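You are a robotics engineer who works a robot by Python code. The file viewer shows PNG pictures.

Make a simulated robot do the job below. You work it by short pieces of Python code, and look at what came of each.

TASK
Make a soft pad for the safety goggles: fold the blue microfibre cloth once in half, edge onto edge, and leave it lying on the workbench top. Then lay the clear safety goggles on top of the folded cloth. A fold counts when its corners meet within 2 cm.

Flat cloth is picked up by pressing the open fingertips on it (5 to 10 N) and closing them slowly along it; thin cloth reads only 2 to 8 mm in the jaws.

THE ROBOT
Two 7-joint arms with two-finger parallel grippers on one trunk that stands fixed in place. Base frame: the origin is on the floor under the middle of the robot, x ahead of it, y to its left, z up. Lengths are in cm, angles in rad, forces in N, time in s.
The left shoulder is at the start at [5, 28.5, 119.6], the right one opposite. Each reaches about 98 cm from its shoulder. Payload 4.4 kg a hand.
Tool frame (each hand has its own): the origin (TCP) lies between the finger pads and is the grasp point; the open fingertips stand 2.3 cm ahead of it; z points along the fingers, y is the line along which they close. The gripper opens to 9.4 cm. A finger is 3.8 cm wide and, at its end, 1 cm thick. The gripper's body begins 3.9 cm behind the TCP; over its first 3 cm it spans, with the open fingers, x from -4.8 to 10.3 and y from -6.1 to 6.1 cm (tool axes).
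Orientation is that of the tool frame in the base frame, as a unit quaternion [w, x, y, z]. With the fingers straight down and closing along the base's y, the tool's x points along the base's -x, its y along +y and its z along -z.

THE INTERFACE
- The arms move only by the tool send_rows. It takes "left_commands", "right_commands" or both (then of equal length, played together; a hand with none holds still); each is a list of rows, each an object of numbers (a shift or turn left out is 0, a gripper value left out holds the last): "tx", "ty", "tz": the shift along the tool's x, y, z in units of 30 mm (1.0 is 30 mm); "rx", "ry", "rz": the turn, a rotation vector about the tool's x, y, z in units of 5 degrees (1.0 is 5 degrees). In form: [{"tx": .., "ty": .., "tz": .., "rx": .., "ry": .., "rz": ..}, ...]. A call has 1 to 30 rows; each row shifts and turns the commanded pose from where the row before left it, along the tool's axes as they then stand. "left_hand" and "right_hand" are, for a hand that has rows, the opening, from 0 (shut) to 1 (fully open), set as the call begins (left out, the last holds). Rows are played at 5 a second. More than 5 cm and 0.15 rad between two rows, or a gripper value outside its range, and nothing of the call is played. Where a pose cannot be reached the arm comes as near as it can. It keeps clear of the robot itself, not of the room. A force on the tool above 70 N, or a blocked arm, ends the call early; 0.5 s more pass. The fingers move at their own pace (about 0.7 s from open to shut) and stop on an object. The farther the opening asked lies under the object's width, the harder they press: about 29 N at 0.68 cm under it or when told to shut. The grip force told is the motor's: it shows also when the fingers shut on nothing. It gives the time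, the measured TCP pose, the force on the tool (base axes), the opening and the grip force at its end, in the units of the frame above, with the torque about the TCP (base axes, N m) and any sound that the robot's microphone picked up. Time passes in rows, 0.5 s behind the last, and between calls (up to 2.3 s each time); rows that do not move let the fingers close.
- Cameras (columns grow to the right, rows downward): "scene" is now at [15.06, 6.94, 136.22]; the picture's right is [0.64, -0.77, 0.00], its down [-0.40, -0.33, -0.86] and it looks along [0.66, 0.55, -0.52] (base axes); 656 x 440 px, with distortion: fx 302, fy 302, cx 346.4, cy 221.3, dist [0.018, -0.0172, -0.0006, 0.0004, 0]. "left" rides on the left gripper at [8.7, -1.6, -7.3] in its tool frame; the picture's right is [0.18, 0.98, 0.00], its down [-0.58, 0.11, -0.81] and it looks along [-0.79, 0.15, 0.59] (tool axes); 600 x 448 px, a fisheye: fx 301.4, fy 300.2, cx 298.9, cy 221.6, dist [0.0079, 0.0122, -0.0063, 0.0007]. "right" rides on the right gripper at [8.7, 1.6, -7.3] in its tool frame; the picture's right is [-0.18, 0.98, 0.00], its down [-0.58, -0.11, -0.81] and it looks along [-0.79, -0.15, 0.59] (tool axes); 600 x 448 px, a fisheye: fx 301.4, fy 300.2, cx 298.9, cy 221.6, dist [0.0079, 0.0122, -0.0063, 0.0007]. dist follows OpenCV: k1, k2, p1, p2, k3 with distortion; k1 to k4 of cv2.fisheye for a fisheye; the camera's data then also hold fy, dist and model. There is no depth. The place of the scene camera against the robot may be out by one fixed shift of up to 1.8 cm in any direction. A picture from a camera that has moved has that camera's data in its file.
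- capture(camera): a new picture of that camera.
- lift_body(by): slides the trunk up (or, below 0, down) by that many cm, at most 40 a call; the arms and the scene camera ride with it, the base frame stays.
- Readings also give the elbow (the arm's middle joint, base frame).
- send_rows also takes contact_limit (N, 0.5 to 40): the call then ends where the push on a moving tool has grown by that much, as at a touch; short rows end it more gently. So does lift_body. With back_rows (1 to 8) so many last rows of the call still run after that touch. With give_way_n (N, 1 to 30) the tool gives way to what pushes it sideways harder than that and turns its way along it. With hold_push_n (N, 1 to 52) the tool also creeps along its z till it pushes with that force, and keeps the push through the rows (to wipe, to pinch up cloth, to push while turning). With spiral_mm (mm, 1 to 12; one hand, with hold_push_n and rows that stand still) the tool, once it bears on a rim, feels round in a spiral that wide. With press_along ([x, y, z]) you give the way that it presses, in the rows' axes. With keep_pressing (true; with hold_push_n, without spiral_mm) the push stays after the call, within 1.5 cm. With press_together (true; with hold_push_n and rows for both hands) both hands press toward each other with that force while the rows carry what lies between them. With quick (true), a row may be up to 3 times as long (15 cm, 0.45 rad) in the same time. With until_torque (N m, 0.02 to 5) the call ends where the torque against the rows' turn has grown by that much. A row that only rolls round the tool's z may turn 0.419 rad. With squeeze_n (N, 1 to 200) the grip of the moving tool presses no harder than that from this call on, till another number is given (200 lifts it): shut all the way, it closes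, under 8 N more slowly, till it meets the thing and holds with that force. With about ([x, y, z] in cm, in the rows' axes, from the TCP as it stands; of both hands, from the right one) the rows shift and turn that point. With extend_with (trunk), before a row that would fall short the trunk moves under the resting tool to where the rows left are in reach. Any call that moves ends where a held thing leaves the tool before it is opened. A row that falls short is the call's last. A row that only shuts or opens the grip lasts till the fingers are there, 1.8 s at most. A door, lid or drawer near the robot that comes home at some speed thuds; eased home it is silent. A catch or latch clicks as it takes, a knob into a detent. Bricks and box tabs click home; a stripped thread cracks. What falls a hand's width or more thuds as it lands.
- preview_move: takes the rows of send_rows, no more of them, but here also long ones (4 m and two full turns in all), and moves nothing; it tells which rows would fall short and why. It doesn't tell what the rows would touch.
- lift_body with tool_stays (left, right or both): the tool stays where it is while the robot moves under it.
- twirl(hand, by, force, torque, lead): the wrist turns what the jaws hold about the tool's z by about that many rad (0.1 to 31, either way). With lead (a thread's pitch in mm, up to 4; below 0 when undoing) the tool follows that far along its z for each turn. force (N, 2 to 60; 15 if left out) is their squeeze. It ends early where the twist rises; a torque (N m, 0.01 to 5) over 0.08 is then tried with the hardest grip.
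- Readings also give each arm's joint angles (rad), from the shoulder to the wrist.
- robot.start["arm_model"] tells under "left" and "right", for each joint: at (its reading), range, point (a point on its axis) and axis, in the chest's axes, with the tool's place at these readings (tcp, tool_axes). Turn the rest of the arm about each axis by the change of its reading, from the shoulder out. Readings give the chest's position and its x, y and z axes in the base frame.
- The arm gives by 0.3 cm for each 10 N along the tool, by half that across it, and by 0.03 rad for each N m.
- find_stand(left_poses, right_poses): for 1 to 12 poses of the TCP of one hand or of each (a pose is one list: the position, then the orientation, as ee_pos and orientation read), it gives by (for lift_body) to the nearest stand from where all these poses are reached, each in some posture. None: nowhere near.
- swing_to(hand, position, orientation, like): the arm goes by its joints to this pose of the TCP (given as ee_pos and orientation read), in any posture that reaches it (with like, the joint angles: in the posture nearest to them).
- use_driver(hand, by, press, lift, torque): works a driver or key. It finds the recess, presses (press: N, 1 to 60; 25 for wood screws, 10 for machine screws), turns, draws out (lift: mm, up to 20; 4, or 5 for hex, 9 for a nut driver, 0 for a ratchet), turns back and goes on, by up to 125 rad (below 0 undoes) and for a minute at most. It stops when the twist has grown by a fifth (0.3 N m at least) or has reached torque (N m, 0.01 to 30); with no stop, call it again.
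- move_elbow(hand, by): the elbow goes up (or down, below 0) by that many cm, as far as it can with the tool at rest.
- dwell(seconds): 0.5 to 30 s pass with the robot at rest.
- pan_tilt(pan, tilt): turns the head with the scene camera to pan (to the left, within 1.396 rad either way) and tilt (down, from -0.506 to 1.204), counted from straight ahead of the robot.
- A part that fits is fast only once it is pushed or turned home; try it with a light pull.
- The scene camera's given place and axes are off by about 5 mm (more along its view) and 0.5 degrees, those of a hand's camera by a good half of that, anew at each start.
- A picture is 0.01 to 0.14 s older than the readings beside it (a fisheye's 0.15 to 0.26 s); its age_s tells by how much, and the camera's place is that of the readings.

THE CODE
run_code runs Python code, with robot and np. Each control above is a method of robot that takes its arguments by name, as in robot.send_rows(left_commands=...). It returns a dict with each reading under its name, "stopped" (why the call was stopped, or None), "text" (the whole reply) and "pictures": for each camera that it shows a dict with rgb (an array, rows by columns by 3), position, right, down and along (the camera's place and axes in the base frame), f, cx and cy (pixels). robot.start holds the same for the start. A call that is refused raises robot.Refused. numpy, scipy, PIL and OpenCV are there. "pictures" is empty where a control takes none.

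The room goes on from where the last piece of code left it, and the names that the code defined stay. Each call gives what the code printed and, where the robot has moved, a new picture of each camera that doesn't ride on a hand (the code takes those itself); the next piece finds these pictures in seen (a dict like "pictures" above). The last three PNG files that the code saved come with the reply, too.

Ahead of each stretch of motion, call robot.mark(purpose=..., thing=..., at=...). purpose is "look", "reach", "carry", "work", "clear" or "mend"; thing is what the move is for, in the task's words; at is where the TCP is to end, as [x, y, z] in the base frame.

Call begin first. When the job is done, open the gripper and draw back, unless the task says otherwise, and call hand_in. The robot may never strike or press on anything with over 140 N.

Request:
begin()

```text
The code runs in /workdir/runs/start0.
time_s: 0.0
left_ee_pos: [35.88, 44.87, 109.88]
left_orientation: [0.0, 0.0, 1.0, 0.0]
left_contact_force: [-0.3, 0.0, -0.6]
left_torque: [-0.03, 0.0, -0.01]
left_opening: 9.36
left_grip_force: 0.0
left_joint angles: [-0.031, 1.461, 0.295, 2.346, 1.677, -1.836, 0.771]
left_elbow: [6.71, 70.37, 115.5]
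right_ee_pos: [50.72, 6.84, 119.28]
right_orientation: [0.0, 0.0, 1.0, 0.0]
right_contact_force: [0.5, 0.3, -0.4]
right_torque: [0.03, 0.03, 0.01]
right_opening: 9.41
right_grip_force: 0.1
right_joint angles: [1.644, 0.108, -1.271, 1.606, -1.484, 1.874, -1.62]
right_elbow: [46.78, -31.04, 123.28]
trunk travel left (down, up): [-27.5, 28.8]
chest position: [-0.0, 0.03, 119.51]
chest axes: [[1.0, 0.0, 0.0], [0.0, 1.0, 0.0], [0.0, 0.0, 1.0]]
head pan, tilt: [0.695, 0.545]
at 0 s; pictures: scene
```

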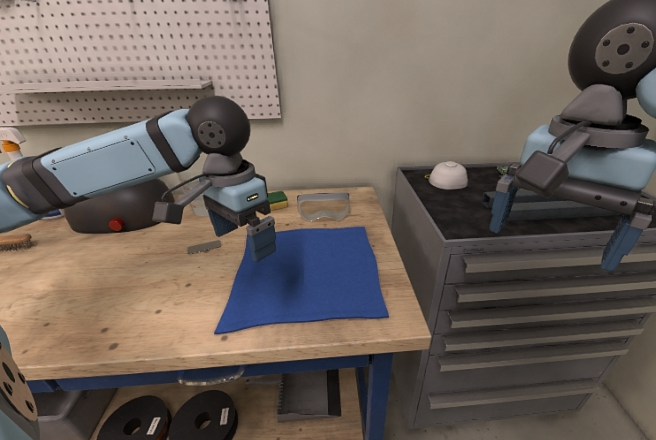

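```python
from PIL import Image
import cv2, json
print({k:v for k,v in robot.start.items() if k not in('pictures','text')})
P={}
for c in ['scene','left','right']:
    r=robot.capture(camera=c)
    p=r['pictures'][c]; P[c]=p
    print(c,{k:v for k,v in p.items() if k!='rgb'})
    im=Image.fromarray(p['rgb']); im.resize((im.width*2,im.height*2),Image.LANCZOS).save(c+'0.png')
```

```text
{'stopped': None, 'time_s': 0.0, 'left_ee_pos': [35.88, 44.87, 109.88], 'left_orientation': [0.0, 0.0, 1.0, 0.0], 'left_contact_force': [-0.3, 0.0, -0.6], 'left_torque': [-0.03, 0.0, -0.01], 'left_opening': 9.36, 'left_grip_force': 0.0, 'left_joint angles': [-0.031, 1.461, 0.295, 2.346, 1.677, -1.836, 0.771], 'left_elbow': [6.71, 70.37, 115.5], 'right_ee_pos': [50.72, 6.84, 119.28], 'right_orientation': [0.0, 0.0, 1.0, 0.0], 'right_contact_force': [0.5, 0.3, -0.4], 'right_torque': [0.03, 0.03, 0.01], 'right_opening': 9.41, 'right_grip_force': 0.1, 'right_joint angles': [1.644, 0.108, -1.271, 1.606, -1.484, 1.874, -1.62], 'right_elbow': [46.78, -31.04, 123.28], 'trunk travel left (down, up)': [-27.5, 28.8], 'chest position': [-0.0, 0.03, 119.51], 'chest axes': [[1.0, 0.0, 0.0], [0.0, 1.0, 0.0], [0.0, 0.0, 1.0]], 'head pan, tilt': [0.695, 0.545], 'arm_model': {'left': {'at': [-0.03124, 1.46067, 0.29514, 2.34537, 1.67744, -1.83591, 0.77091], 'range': [[-1.15192, 2.96706], [-0.40143, 2.56563], [-2.56563, 2.56563], [0.03491, 2.51327], [-2.86234, 2.86234], [-2.00713, 2.00713], [-3.00197, 3.00197]], 'point': [[5.0, 20.94, 0.0], [5.0, 28.5, 0.0], [4.96, 41.02, -1.39], [6.79, 70.31, -4.1], [16.99, 63.17, -0.54], [35.83, 44.88, 6.59], [35.83, 44.88, 1.09]], 'axis': [[0.0, -1.0, 0.0], [0.9995, 0.0, -0.0312], [0.0034, -0.9939, 0.1099], [0.261, -0.1052, -0.9596], [-0.6924, 0.6723, -0.262], [-0.6966, -0.7174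, 0.0002], [0.0002, 0.0001, 1.0]], 'slides': [False, False, False, False, False, False, False], 'tcp': [35.83, 44.88, -9.61], 'tool_axes': [[-1.0, -0.0002, 0.0002], [-0.0002, 1.0, -0.0001], [-0.0002, -0.0001, -1.0]]}, 'right': {'at': [1.64445, 0.10804, -1.27077, 1.60553, -1.48318, 1.87501, -1.61949], 'range': [[-1.15192, 2.96706], [-0.40143, 2.56563], [-2.56563, 2.56563], [0.03491, 2.51327], [-2.86234, 2.86234], [-2.00713, 2.00713], [-3.00197, 3.00197]], 'point': [[5.0, -20.94, 0.0], [5.0, -28.5, 0.0], [17.49, -29.86, 0.92], [46.8, -31.13, 3.68], [49.39, -19.08, 7.68], [50.65, 6.84, 15.82], [50.65, 6.84, 10.32]], 'axis': [[0.0, -1.0, 0.0], [0.0736, 0.0, -0.9973], [0.9915, -0.1078, 0.0731], [-0.1021, -0.2937, 0.9504], [0.0465, 0.953, 0.2995], [-0.9988, 0.0488, 0.0], [0.0, 0.0, -1.0]], 'slides': [False, False, False, False, False, False, False], 'tcp': [50.65, 6.84, -0.38], 'tool_axes': [[-1.0, 0.0, 0.0], [0.0, 1.0, 0.0], [0.0, 0.0, -1.0]]}}}
scene {'position': array([ 15.06,   6.94, 136.22]), 'right': array([ 0.6407, -0.7678,  0.    ]), 'down': array([-0.3976, -0.3318, -0.8555]), 'along': array([ 0.6568,  0.5481, -0.5178]), 'f': 302.0, 'cx': 346.4, 'cy': 221.3, 'fy': 302.0, 'dist': array([ 0.018 , -0.0172, -0.0006,  0.0004,  0.    ]), 'model': 'radial', 'age_s': 0.02}
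left {'position': array([ 27.07,  43.13, 117.35]), 'right': array([-1.847e-01,  9.828e-01, -8.000e-04]), 'down': array([0.5826, 0.1101, 0.8053]), 'along': array([ 0.7915,  0.1483, -0.593 ]), 'f': 301.4, 'cx': 298.9, 'cy': 221.6, 'fy': 300.2, 'dist': array([ 0.0079,  0.0122, -0.0063,  0.0007]), 'model': 'fisheye', 'age_s': 0.175}
right {'position': array([ 41.9 ,   8.46, 126.59]), 'right': array([1.838e-01, 9.830e-01, 3.000e-04]), 'down': array([ 0.5802, -0.1087,  0.8072]), 'along': array([ 0.7935, -0.1483, -0.5903]), 'f': 301.4, 'cx': 298.9, 'cy': 221.6, 'fy': 300.2, 'dist': array([ 0.0079,  0.0122, -0.0063,  0.0007]), 'model': 'fisheye', 'age_s': 0.167}
at 0 s; pictures: scene0.png, left0.png, right0.png
```

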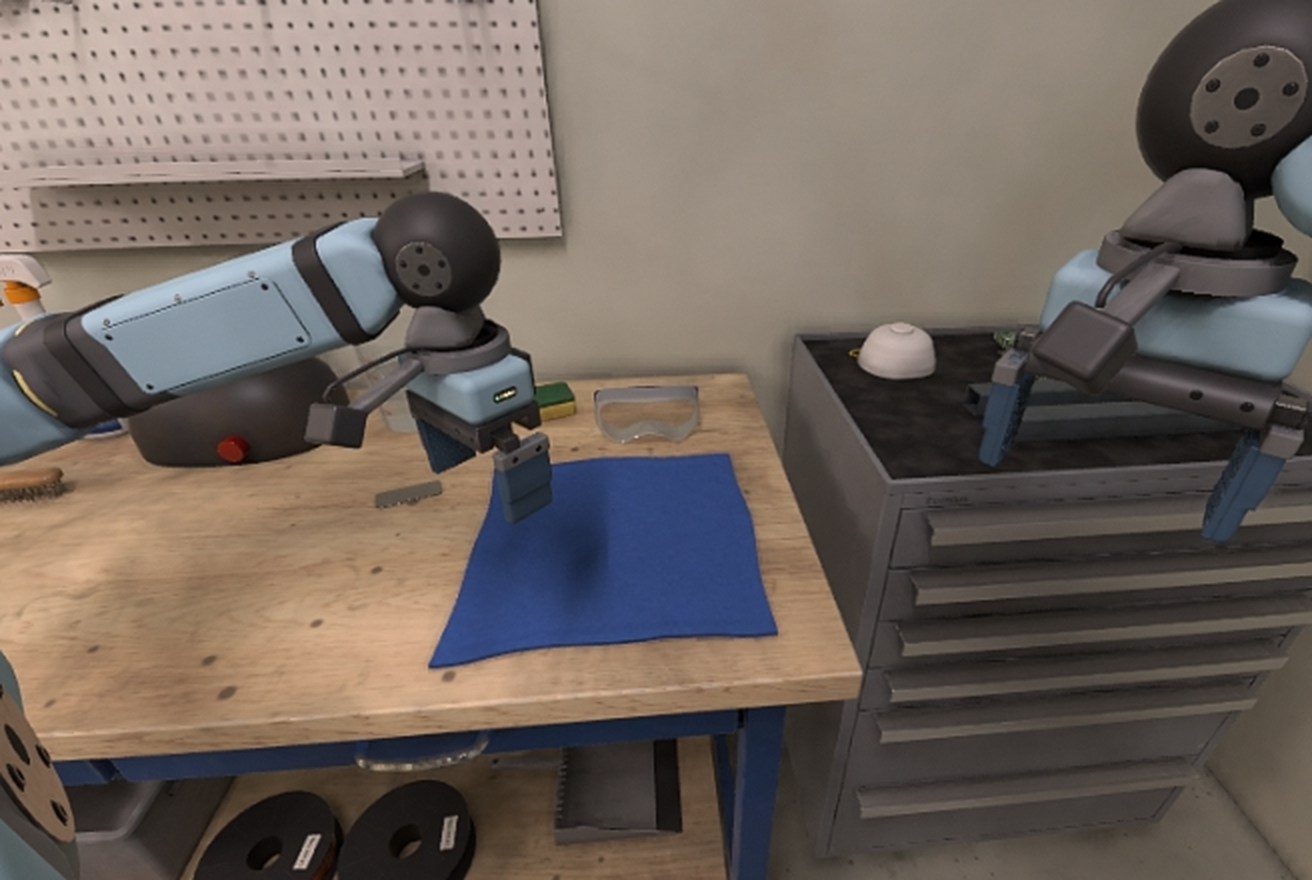

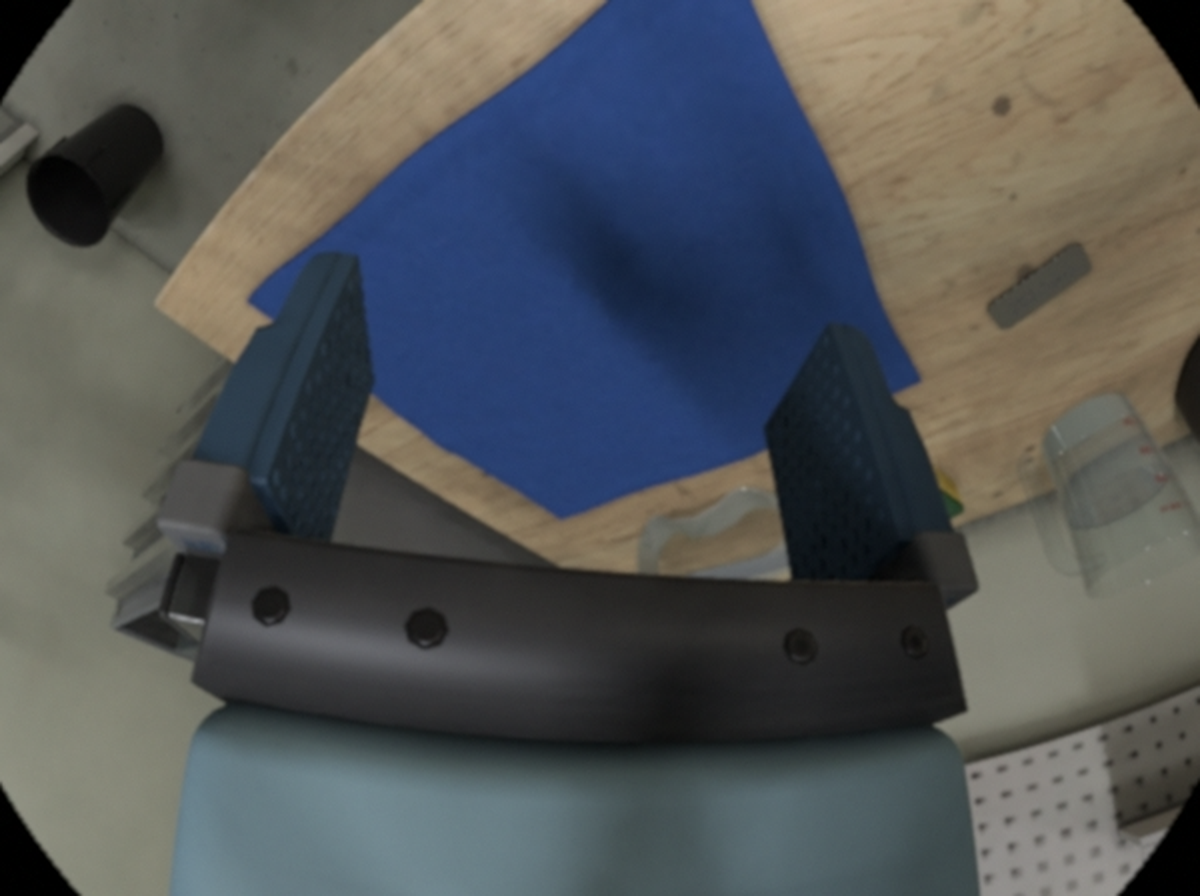

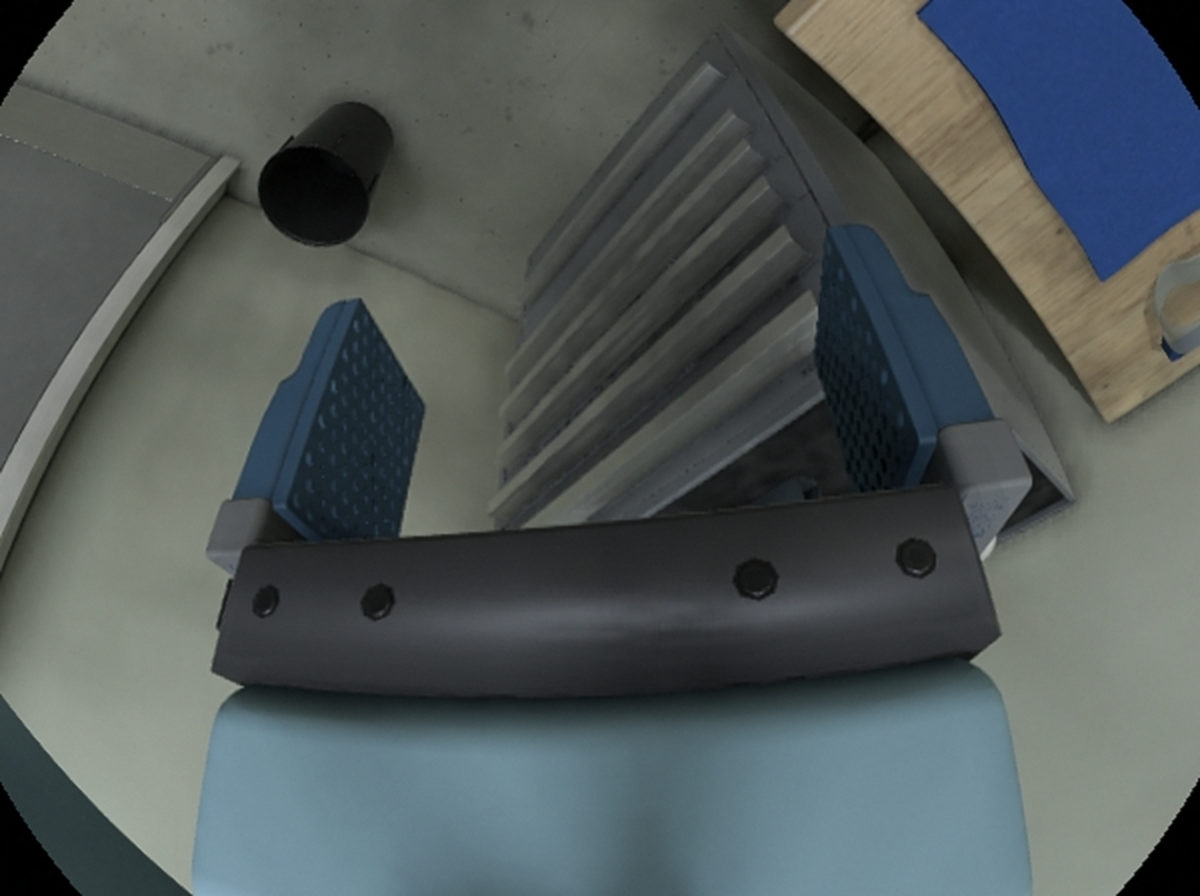

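```python
def ray(p,u,v):
    K=np.array([[p['f'],0,p['cx']],[0,p['fy'],p['cy']],[0,0,1.]])
    pt=np.array([[[u,v]]],float)
    if p['model']=='fisheye':
        x=(u-p['cx'])/p['f']; y=(v-p['cy'])/p['fy']; td=np.hypot(x,y); th=td; k=p['dist']
        for _ in range(20): th=td/(1+k[0]*th**2+k[1]*th**4+k[2]*th**6+k[3]*th**8)
        s=np.sin(th)/max(td,1e-9); c=np.array([x*s,y*s,np.cos(th)])
    else:
        q=cv2.undistortPoints(pt,K,np.array(p['dist']))[0,0]; c=np.array([q[0],q[1],1.])
    d=c[0]*p['right']+c[1]*p['down']+c[2]*p['along']
    return np.array(p['position'],float),d/np.linalg.norm(d)
def proj(p,X):
    X=np.atleast_2d(np.array(X,float))-p['position']
    c=np.stack([X@p['right'],X@p['down'],X@p['along']],1)
    k=p['dist']
    if p['model']=='fisheye':
        r=np.hypot(c[:,0],c[:,1]); th=np.arctan2(r,c[:,2]); td=th*(1+k[0]*th**2+k[1]*th**4+k[2]*th**6+k[3]*th**8)
        x=c[:,0]/np.maximum(r,1e-9)*td; y=c[:,1]/np.maximum(r,1e-9)*td
    else:
        a=c[:,0]/c[:,2]; b=c[:,1]/c[:,2]; r2=a*a+b*b; f=1+k[0]*r2+k[1]*r2*r2+k[4]*r2**3
        x=a*f+2*k[2]*a*b+k[3]*(r2+2*a*a); y=b*f+k[2]*(r2+2*b*b)+2*k[3]*a*b
    return np.stack([x*p['f']+p['cx'],y*p['fy']+p['cy']],1)
def tri(rs):
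    A=np.zeros((3,3));b=np.zeros(3)
    for o,d in rs:
        M=np.eye(3)-np.outer(d,d);A+=M;b+=M@o
    X=np.linalg.solve(A,b)
    return X,[round(float(np.linalg.norm(np.cross(X-o,d))),2) for o,d in rs]
def onz(p,u,v,z):
    o,d=ray(p,u,v); return o+d*(z-o[2])/d[2]
h=lambda a:((a[0]+.5)/2-.5,(a[1]+.5)/2-.5)
obs={'NR':{'scene':(777,633),'left':(249,299),'right':(918,14)},
'FR':{'scene':(729,454),'left':(562,518),'right':(1103,281)},
'tNR':{'scene':(862,671),'left':(155,302),'right':(775,20)},
'tFR':{'scene':(745,374),'right':(1110,421)},
'knot':{'scene':(376,570),'left':(1001,105)}}
np.set_printoptions(precision=2,suppress=True)
for k,o in obs.items():
    print(k,tri([ray(P[c],*h(a)) for c,a in o.items()]))
    if 'left' in o and 'right' in o: print('   hands',tri([ray(P[c],*h(o[c])) for c in('left','right')]))
def crop(p,box,s,name):
    im=Image.fromarray(p['rgb']).crop(box); im.resize((im.width*s,im.height*s),Image.BICUBIC).save(name)
crop(P['scene'],(250,170,400,250),8,'a.png')
```

```text
NR (array([51.07, 26.02, 91.05]), [0.47, 0.23, 0.34])
   hands (array([51.31, 25.78, 90.99]), [0.09, 0.09])
FR (array([73.28, 48.63, 91.25]), [0.3, 0.12, 0.21])
   hands (array([73.47, 48.55, 91.2 ]), [0.03, 0.03])
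tNR (array([52.1 , 17.72, 90.62]), [0.58, 0.39, 0.88])
   hands (array([52.31, 17.31, 90.17]), [0.56, 0.56])
tFR (array([98.63, 64.38, 89.8 ]), [0.05, 0.05])
knot (array([30.85, 64.19, 90.77]), [0.32, 0.32])
at 0 s; pictures: a.png
```

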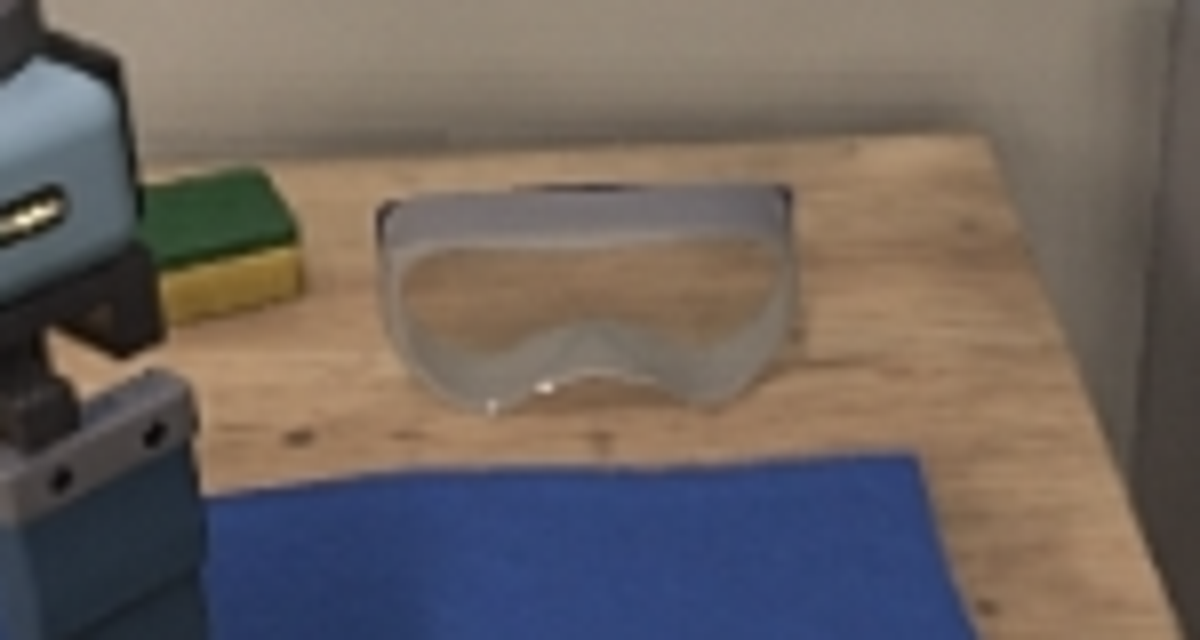

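```python
def ortho(p,z,xr=(10,105),yr=(5,100),s=10,grid=True):
    # image up = +x, left = +y
    xs=np.arange(xr[1],xr[0],-1/s); ys=np.arange(yr[1],yr[0],-1/s)
    Y,X=np.meshgrid(ys,xs)
    pts=np.stack([X.ravel(),Y.ravel(),np.full(X.size,z)],1)
    uv=proj(p,pts).astype(np.float32)
    front=((pts-p['position'])@p['along'])>0
    uv[~front]=-10
    im=cv2.remap(p['rgb'],uv[:,0].reshape(X.shape),uv[:,1].reshape(X.shape),cv2.INTER_CUBIC)
    im=np.ascontiguousarray(im)
    if grid:
        for x in range(int(np.ceil(xr[0]/10)*10),int(xr[1]),10):
            r=int((xr[1]-x)*s); cv2.line(im,(0,r),(im.shape[1],r),(255,255,0),1); cv2.putText(im,'x%d'%x,(2,r-2),0,0.45,(255,0,0),1)
        for y in range(int(np.ceil(yr[0]/10)*10),int(yr[1]),10):
            c=int((yr[1]-y)*s); cv2.line(im,(c,0),(c,im.shape[0]),(255,255,0),1); cv2.putText(im,'y%d'%y,(c+2,12),0,0.45,(255,0,0),1)
    return im
for c in P: Image.fromarray(ortho(P[c],91.1)).save('o_'+c+'.png')
print('NL',onz(P['scene'],*h((429,667)),91.1),'NR',onz(P['scene'],*h((777,633)),91.1),'FR',onz(P['scene'],*h((729,454)),91.1))
print('FL',onz(P['left'],*h((920,379)),91.1),'NR',onz(P['left'],*h((249,299)),91.1),'FR',onz(P['left'],*h((562,518)),91.1))
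```

```text
NL [27.52 48.08 91.1 ] NR [50.67 26.32 91.1 ] FR [73.23 48.97 91.1 ]
FL [50.4  70.39 91.1 ] NR [51.31 25.86 91.1 ] FR [73.7  48.59 91.1 ]
at 0 s; pictures: o_scene.png, o_left.png, o_right.png
```

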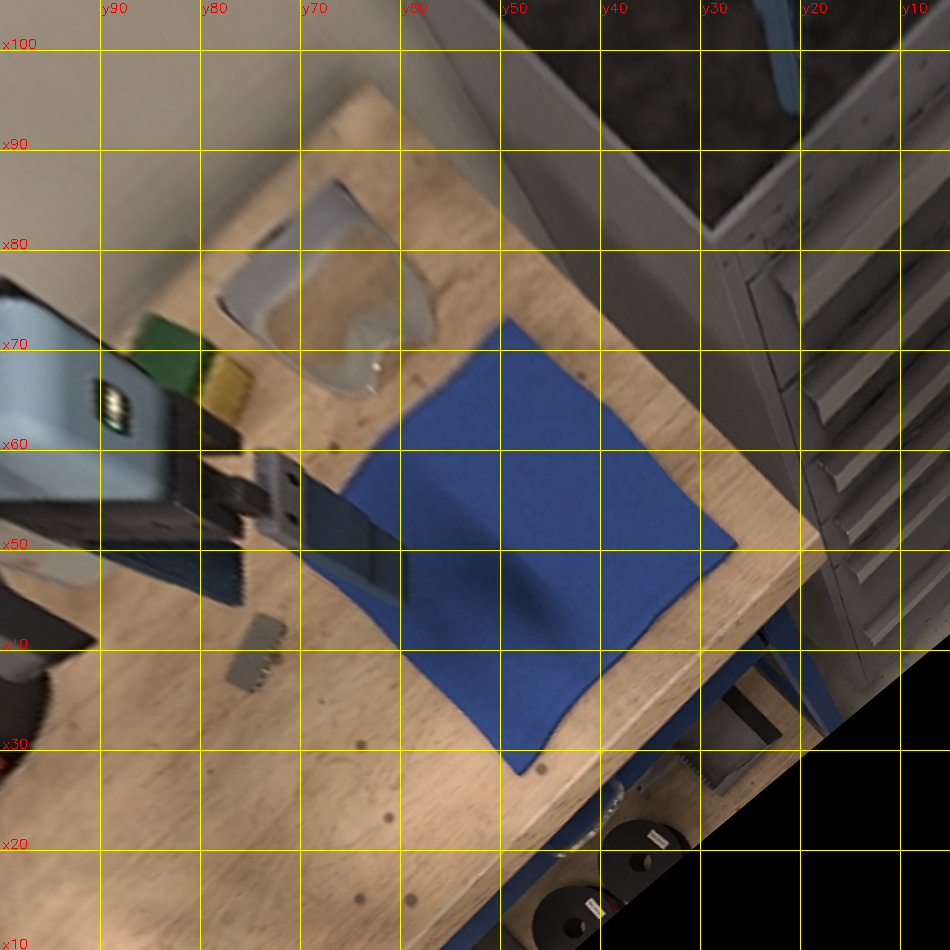

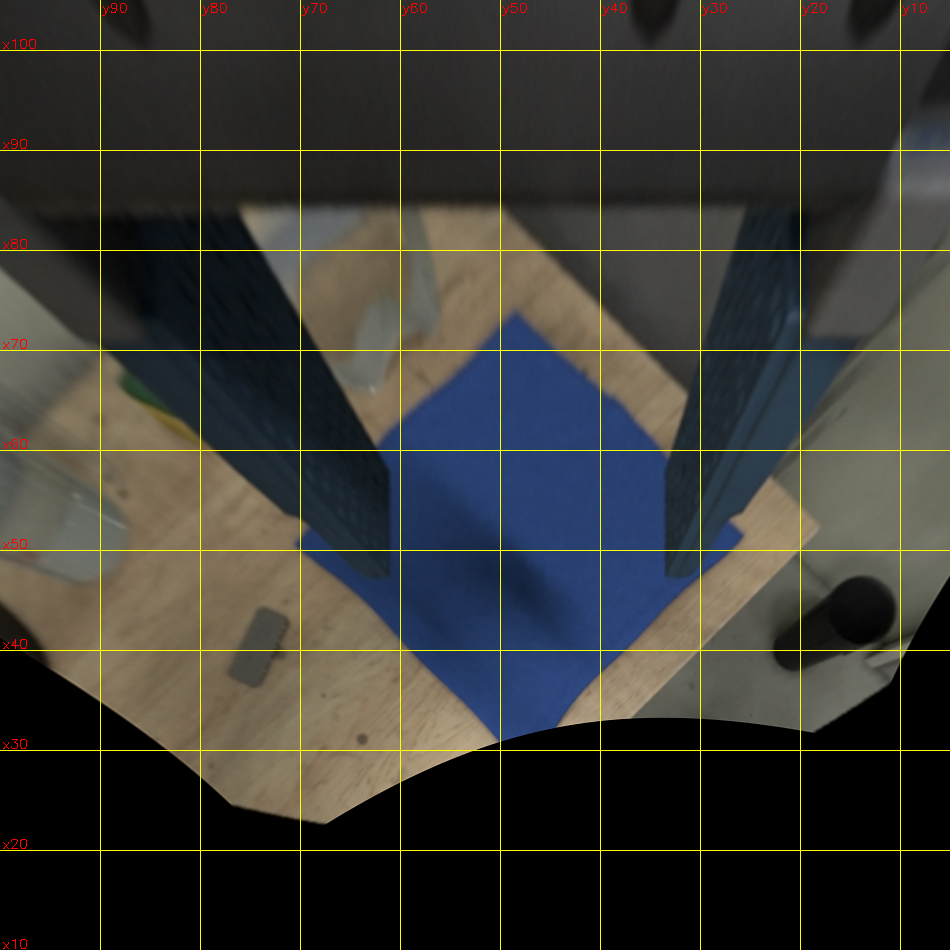

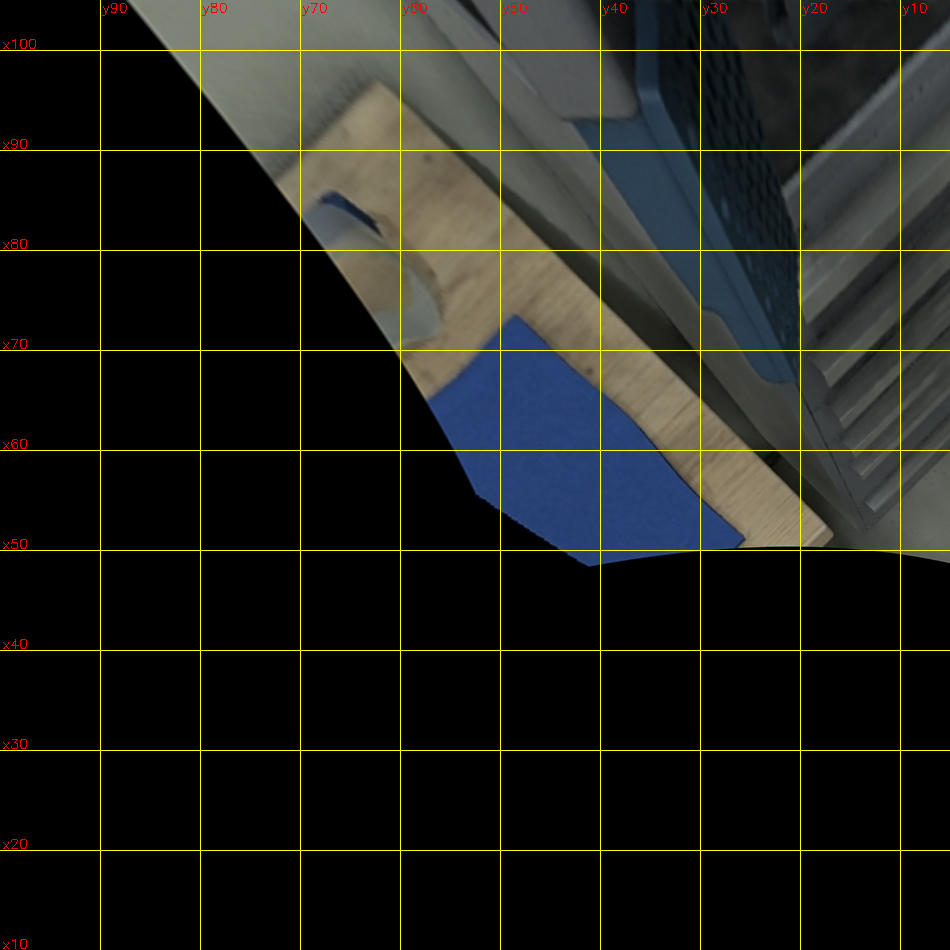

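```python
from scipy.spatial.transform import Rotation as Ro, Slerp
NL=np.array([28.0,47.65]);NR=np.array([51.3,25.85]);FR=np.array([73.6,48.6]);FL=np.array([50.4,70.4])
U=((FR-NR)+(FL-NL));U/=np.linalg.norm(U); V=((NL-NR)+(FL-FR));V/=np.linalg.norm(V)
print(U,V)
def Rq(q): return Ro.from_quat([q[1],q[2],q[3],q[0]])
def qR(R): q=R.as_quat(); return [float(q[3]),float(q[0]),float(q[1]),float(q[2])]
R0=Rq([0,0,1,0])
def ori(yaw,tx=0,ty=0): # yaw about base z (deg), then tilts about tool x, y
    return Ro.from_euler('z',yaw,degrees=True)*R0*Ro.from_rotvec(np.radians([tx,ty,0]))
def rows_from(p,R,way):
    out=[];p=np.array(p,float)
    for q,S in way:
        t=R.inv().apply(np.array(q)-p)/3; r=np.degrees((R.inv()*S).as_rotvec())/5
        out.append(dict(zip(['tx','ty','tz','rx','ry','rz'],map(float,[*t,*r])))); p=np.array(q,float);R=S
    return out
P3=lambda a,z:np.array([a[0],a[1],z])
for nm,pt in [('NR',NR+2*U+2*V),('NL',NL+2*U-2*V),('NL0',NL+2*U)]:
  for yaw in (46,136):
    for tx,ty in [(0,0),(0,-20),(20,0),(-20,0),(20,-20)]:
        R=ori(yaw,tx,ty)
        try:
            r=robot.find_stand(right_poses=[[*P3(pt,94),*qR(R)]])
            print(nm,yaw,tx,ty,R.apply([0,0,1]),r['text'][:200])
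        except Exception as e: print(nm,e)
crop(P['scene'],(200,215,400,345),6,'a.png')
crop(P['right'],(440,0,600,200),6,'b.png')
```

```text
[0.7  0.71] [-0.73  0.68]
NR 46 0 0 [ 0.  0. -1.] by: 0.0
NR 46 0 -20 [ 0.24  0.25 -0.94] by: -10.0
NR 46 20 0 [ 0.25 -0.24 -0.94] by: None
NR 46 -20 0 [-0.25  0.24 -0.94] by: -10.0
NR 46 20 -20 [ 0.47  0.01 -0.88] by: -10.0
NR 136 0 0 [ 0.  0. -1.] by: 0.0
NR 136 0 -20 [-0.25  0.24 -0.94] by: -10.0
NR 136 20 0 [ 0.24  0.25 -0.94] by: -10.0
NR 136 -20 0 [-0.24 -0.25 -0.94] by: None
NR 136 20 -20 [-0.01  0.47 -0.88] by: -10.0
NL 46 0 0 [ 0.  0. -1.] by: None
NL 46 0 -20 [ 0.24  0.25 -0.94] by: None
NL 46 20 0 [ 0.25 -0.24 -0.94] by: None
NL 46 -20 0 [-0.25  0.24 -0.94] by: None
NL 46 20 -20 [ 0.47  0.01 -0.88] by: None
NL 136 0 0 [ 0.  0. -1.] by: None
NL 136 0 -20 [-0.25  0.24 -0.94] by: None
NL 136 20 0 [ 0.24  0.25 -0.94] by: None
NL 136 -20 0 [-0.24 -0.25 -0.94] by: None
NL 136 20 -20 [-0.01  0.47 -0.88] by: None
NL0 46 0 0 [ 0.  0. -1.] by: None
NL0 46 0 -20 [ 0.24  0.25 -0.94] by: None
NL0 46 20 0 [ 0.25 -0.24 -0.94] by: None
NL0 46 -20 0 [-0.25  0.24 -0.94] by: None
NL0 46 20 -20 [ 0.47  0.01 -0.88] by: None
NL0 136 0 0 [ 0.  0. -1.] by: None
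NL0 136 0 -20 [-0.25  0.24 -0.94] by: None
NL0 136 20 0 [ 0.24  0.25 -0.94] by: None
NL0 136 -20 0 [-0.24 -0.25 -0.94] by: None
NL0 136 20 -20 [-0.01  0.47 -0.88] by: None
at 0 s; pictures: scene, a.png, b.png
```

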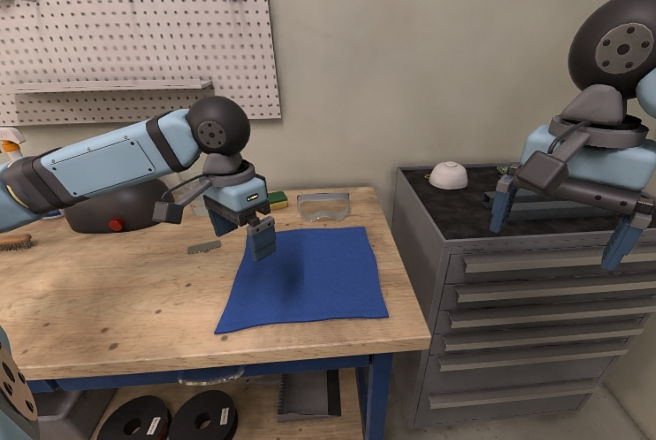

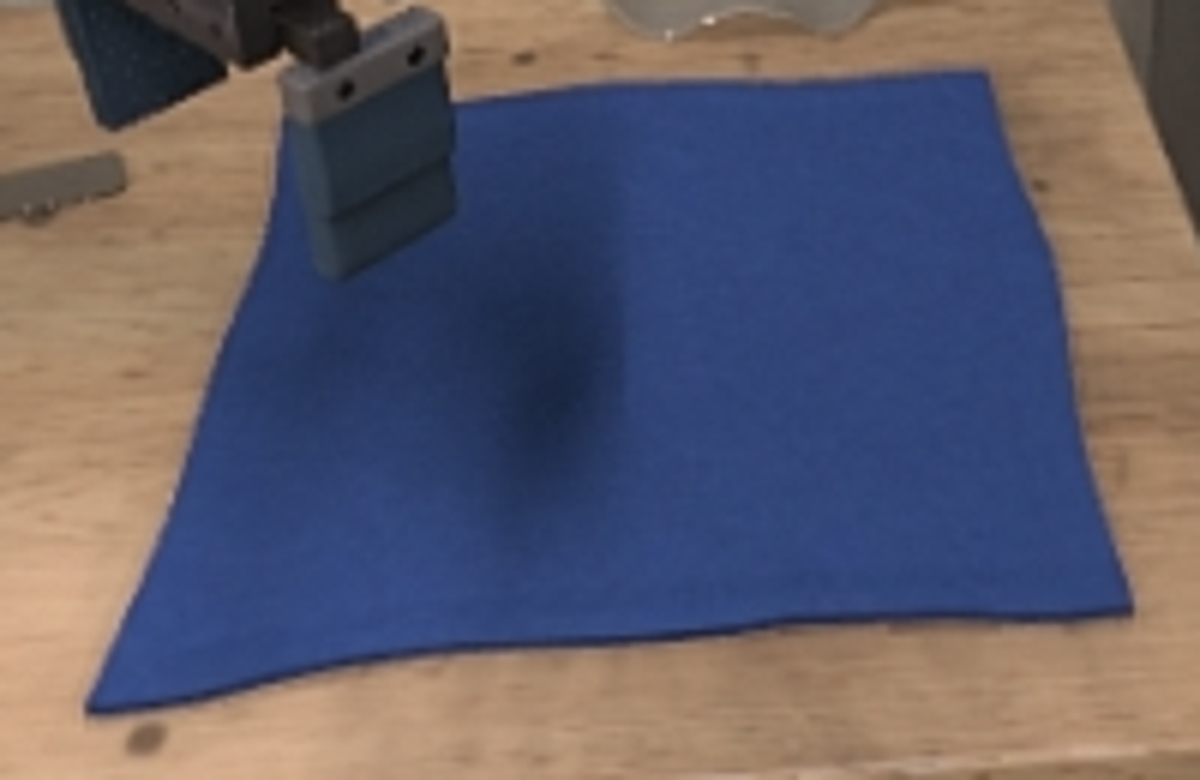

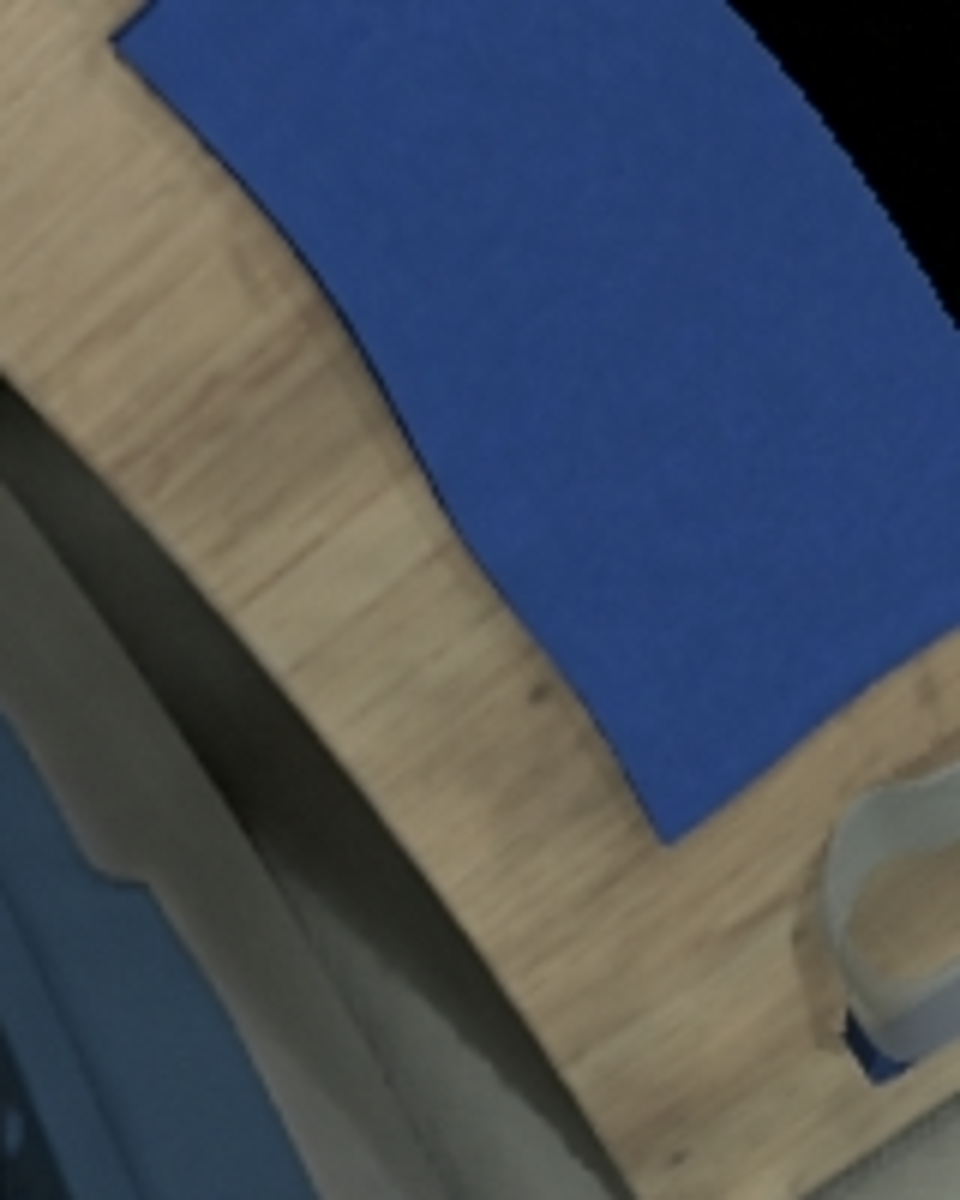

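```python
import time
def ori_dir(yaw,tilt,az):
    # fingers lean by tilt (deg) toward azimuth az (deg)
    ax=np.array([np.sin(np.radians(az)),-np.cos(np.radians(az)),0])
    return Ro.from_rotvec(ax*np.radians(tilt))*ori(yaw)
print(ori_dir(46,30,90).apply([0,0,1]))
t0=time.time()
for tilt in (0,30,60):
  print('tilt',tilt)
  for a in (18,10,2):
    line=''
    for b in (30,26,22,18,14,10,6,2):
        pt=NR+a*U+b*V
        r=robot.find_stand(right_poses=[[*P3(pt,95),*qR(ori_dir(46,tilt,80))]])
        line+='%7s'%r.get('by')
    print(a,line)
  print(time.time()-t0)
print(r)
```

```text
[ 0.    0.5  -0.87]
tilt 0
18    None   None   None   None   None   None   None   None
10    None   None   None   None   None   None   None   None
2    None   None   None   None   None   None   None    0.0
1.4620332717895508
tilt 30
18    None   None   None   None   None   None   None   None
10    None   None   None   None   None   None   None  -10.0
2    None   None   None   None  -10.0  -10.0  -10.0  -10.0
2.921281099319458
tilt 60
18    None   None   None   None   None   None   None  -20.0
10    None   None   None   None  -10.0  -10.0  -10.0  -10.0
2    None   None    0.0    0.0    0.0    0.0    0.0    0.0
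4.335535287857056
{'stopped': None, 'text': 'by: 0.0', 'by': 0.0, 'pictures': {}}
at 0 s; pictures: scene
```

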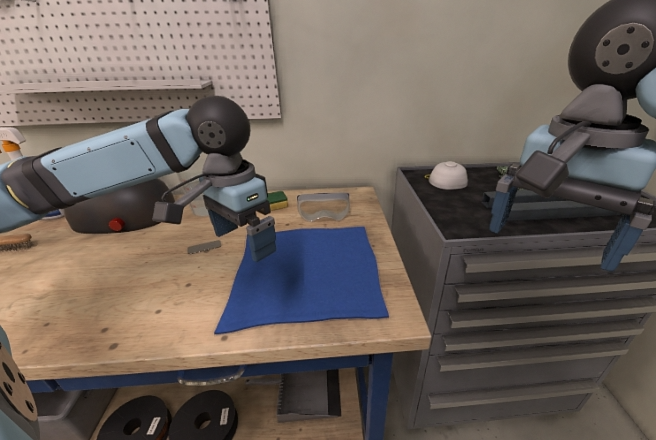

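```python
ang=np.radians(46.0); U=np.array([np.cos(ang),np.sin(ang)]); V=np.array([-np.sin(ang),np.cos(ang)])
def W(a,b,z): q=NR+a*U+b*V; return np.array([q[0],q[1],z])
def AB(X): d=np.array(X)[:2]-NR; return np.array([d@U,d@V])
for n,c in dict(NL=NL,FL=FL,FR=FR,tNR=[52.3,17.5],tFR=[97,62]).items(): print(n,AB(c))
def lean(tu,tv,yaw=46):
    # fingers lean toward +U by tu and toward +V by tv (deg)
    return Ro.from_rotvec(np.radians(tv)*np.array([U[0],U[1],0]))*Ro.from_rotvec(np.radians(tu)*np.array([-V[0],-V[1],0]))*ori(yaw)
print(lean(20,0).apply([0,0,1]),lean(0,20).apply([0,0,1]))
st=robot.start
def pose(r,hd): return np.array(r[hd+'_ee_pos'],float),Rq(r[hd+'_orientation'])
for tu in (0,5,10,15,20):
    way=[(W(2.5,4.2,102),lean(tu,0)),(W(2.5,4.2,93.3),lean(tu,0)),(W(2.5,0,105),lean(tu,0)),(W(2,-2,119),lean(tu,0)),(W(2,7,110),lean(tu+5,8)),(W(2,15,101),lean(tu+10,22)),(W(2,6,94),lean(tu,0))]
    r=robot.preview_move(right_commands=rows_from(*pose(st,'right'),way))
    print(tu,r['text'])
way=[(W(29.5,4.2,102),lean(0,0)),(W(29.5,4.2,93.3),lean(0,0)),(W(29.5,0,105),lean(0,0)),(W(29,-2,119),lean(0,0)),(W(29,7,110),lean(0,8)),(W(29,15,101),lean(0,22)),(W(29,6,94),lean(0,0))]
print(robot.preview_move(left_commands=rows_from(*pose(st,'left'),way))['text'])
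print('cab',tri([ray(P['scene'],*h((797,335))),ray(P['right'],*h((1073,498)))]))
```

```text
NL [-0.5 31.9]
FL [31.42 31.59]
FR [31.86 -0.24]
tNR [-5.31 -6.52]
tFR [57.75 -7.76]
[ 0.24  0.25 -0.94] [-0.25  0.24 -0.94]
0 right hand would fall short: row 1, 2, 3, 6, 7 (row 1: joint 2 at its end (1 is at the shoulder); short by 1.1 cm and 0.035 rad; no clear posture reaches the last pose from here; it does with the tool turned by [0.175, 0.192, 0.0] rad about the base axes; with extend_with the robot looks for a place from which the rows are in reach)
5 right hand would fall short: row 2, 6, 7 (row 2: joint 2 at its end (1 is at the shoulder); short by 0.8 cm and 0.0 rad; no clear posture reaches the last pose from here; it does with the tool turned by [0.175, 0.192, 0.017] rad about the base axes; with extend_with the robot looks for a place from which the rows are in reach)
10 every row is in reach
15 every row is in reach
20 every row is in reach
every row is in reach
cab (array([105.48,  58.29,  96.54]), [0.27, 0.27])
at 0 s; pictures: scene
```

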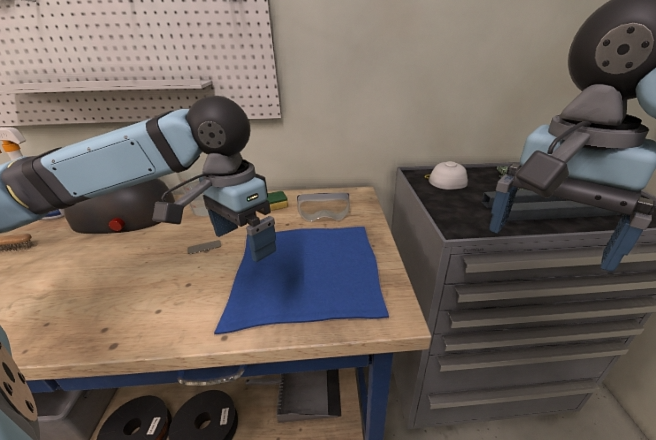

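```python
from scipy.interpolate import PchipInterpolator
from scipy.spatial.transform import RotationSpline
g=tri([ray(P['scene'],348.3,193.3),ray(P['right'],586.5,179.8)]); print('gog top right',g,AB(g[0]))
cur={hd:pose(st,hd) for hd in('left','right')}
def path(start,way,n,knots=None,ease=True):
    ps=np.array([start[0]]+[w[0] for w in way]); Rs=[start[1]]+[w[1] for w in way]
    if knots is None:
        d=np.linalg.norm(np.diff(ps,axis=0),axis=1)+np.array([(Rs[i].inv()*Rs[i+1]).magnitude()*15 for i in range(len(way))])+1e-6
        knots=np.r_[0,np.cumsum(d)]
    k=np.array(knots,float)/knots[-1]
    t=np.arange(1,n+1)/n
    if ease: t=0.4*t+0.6*(0.5-0.5*np.cos(np.pi*t))
    t=np.clip(t,0,1)
    pp=PchipInterpolator(k,ps)(t)
    rv=PchipInterpolator(k,np.array([(Rs[0].inv()*R).as_rotvec() for R in Rs]))(t)
    return [(pp[i],Rs[0]*Ro.from_rotvec(rv[i])) for i in range(n)]
def show(r):
    for k in r:
        if k in('text','pictures') or 'chest axes' in k or 'head' in k: continue
        print(k,r[k])
    for hd in('left','right'):
        if hd+'_ee_pos' in r: print(hd,'ab',AB(r[hd+'_ee_pos']))
def go(n,left=None,right=None,knots=None,ease=True,preview=False,tail=0,**kw):
    global last
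    args={};ends={}
    for hd,way in(('left',left),('right',right)):
        if way is None: continue
        pts=path(cur[hd],way,n,knots,ease); rows=rows_from(*cur[hd],pts)+[{}]*tail
        args[hd+'_commands']=rows; ends[hd]=pts[-1]
        mx=max(np.linalg.norm([x.get('tx',0),x.get('ty',0),x.get('tz',0)])*3 for x in rows); mr=max(np.linalg.norm([x.get('rx',0),x.get('ry',0),x.get('rz',0)])*np.radians(5) for x in rows)
        if preview: print(hd,'max step',round(mx,2),round(mr,3))
    if preview:
        print(robot.preview_move(**args)['text']); return
    r=robot.send_rows(**args,**kw); last=r
    for hd in('left','right'): cur[hd]=pose(r,hd)
    show(r); return r
def snap(tag,s=2,cams=('scene','left','right')):
    for c in cams:
        p=robot.capture(camera=c)['pictures'][c]; P[c]=p; ALL[(tag,c)]=p
        im=Image.fromarray(p['rgb']); im.resize((im.width*s,im.height*s),Image.LANCZOS).save(f'{c}_{tag}.png')
ALL={(0,c):P[c] for c in P}
RL=lean(0,0); RR=lean(11,0)
Lw=[(W(29.0,4.2,101),RL)]; Rw=[(W(2.6,4.2,101),RR)]
go(13,left=Lw,right=Rw,preview=True)
robot.mark(purpose='reach',thing='blue microfibre cloth',at=list(W(29.0,4.2,93.3)))
r=go(13,left=Lw,right=Rw,left_hand=0.64,right_hand=0.64)
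snap(1)
```

```text
gog top right (array([82.35, 62.3 , 93.9 ]), [0.03, 0.03]) [47.79  2.99]
left max step 3.51 0.083
right max step 3.09 0.085
every row is in reach
stopped None
time_s 3.1
left_ee_pos [68.35, 49.62, 101.02]
left_orientation [0.001, -0.392, 0.92, 0.001]
left_contact_force [0.1, -0.1, 0.9]
left_torque [-0.01, -0.02, 0.03]
left_opening 6.02
left_grip_force 0.1
left_joint angles [-1.028, 2.384, 0.55, 1.337, 2.149, -1.112, 1.042]
left_elbow [32.49, 56.42, 133.86]
right_ee_pos [50.13, 30.59, 101.04]
right_orientation [0.089, -0.389, 0.916, 0.037]
right_contact_force [0.2, -0.9, -0.1]
right_torque [0.01, 0.01, 0.03]
right_opening 6.0
right_grip_force 0.1
right_joint angles [1.539, -0.372, -1.602, 1.134, -1.717, 1.393, -2.424]
right_elbow [43.43, -11.53, 118.4]
left joints allow a turn about the tool's z of [4.014, -2.094]
right joints allow a turn about the tool's z of [5.411, -0.524]
trunk travel left (down, up) [-27.5, 28.8]
chest position [0.01, -0.04, 119.54]
left ab [28.94  4.25]
right ab [2.6  4.13]
at 3 s; pictures: scene, scene_1.png, left_1.png, right_1.png
```

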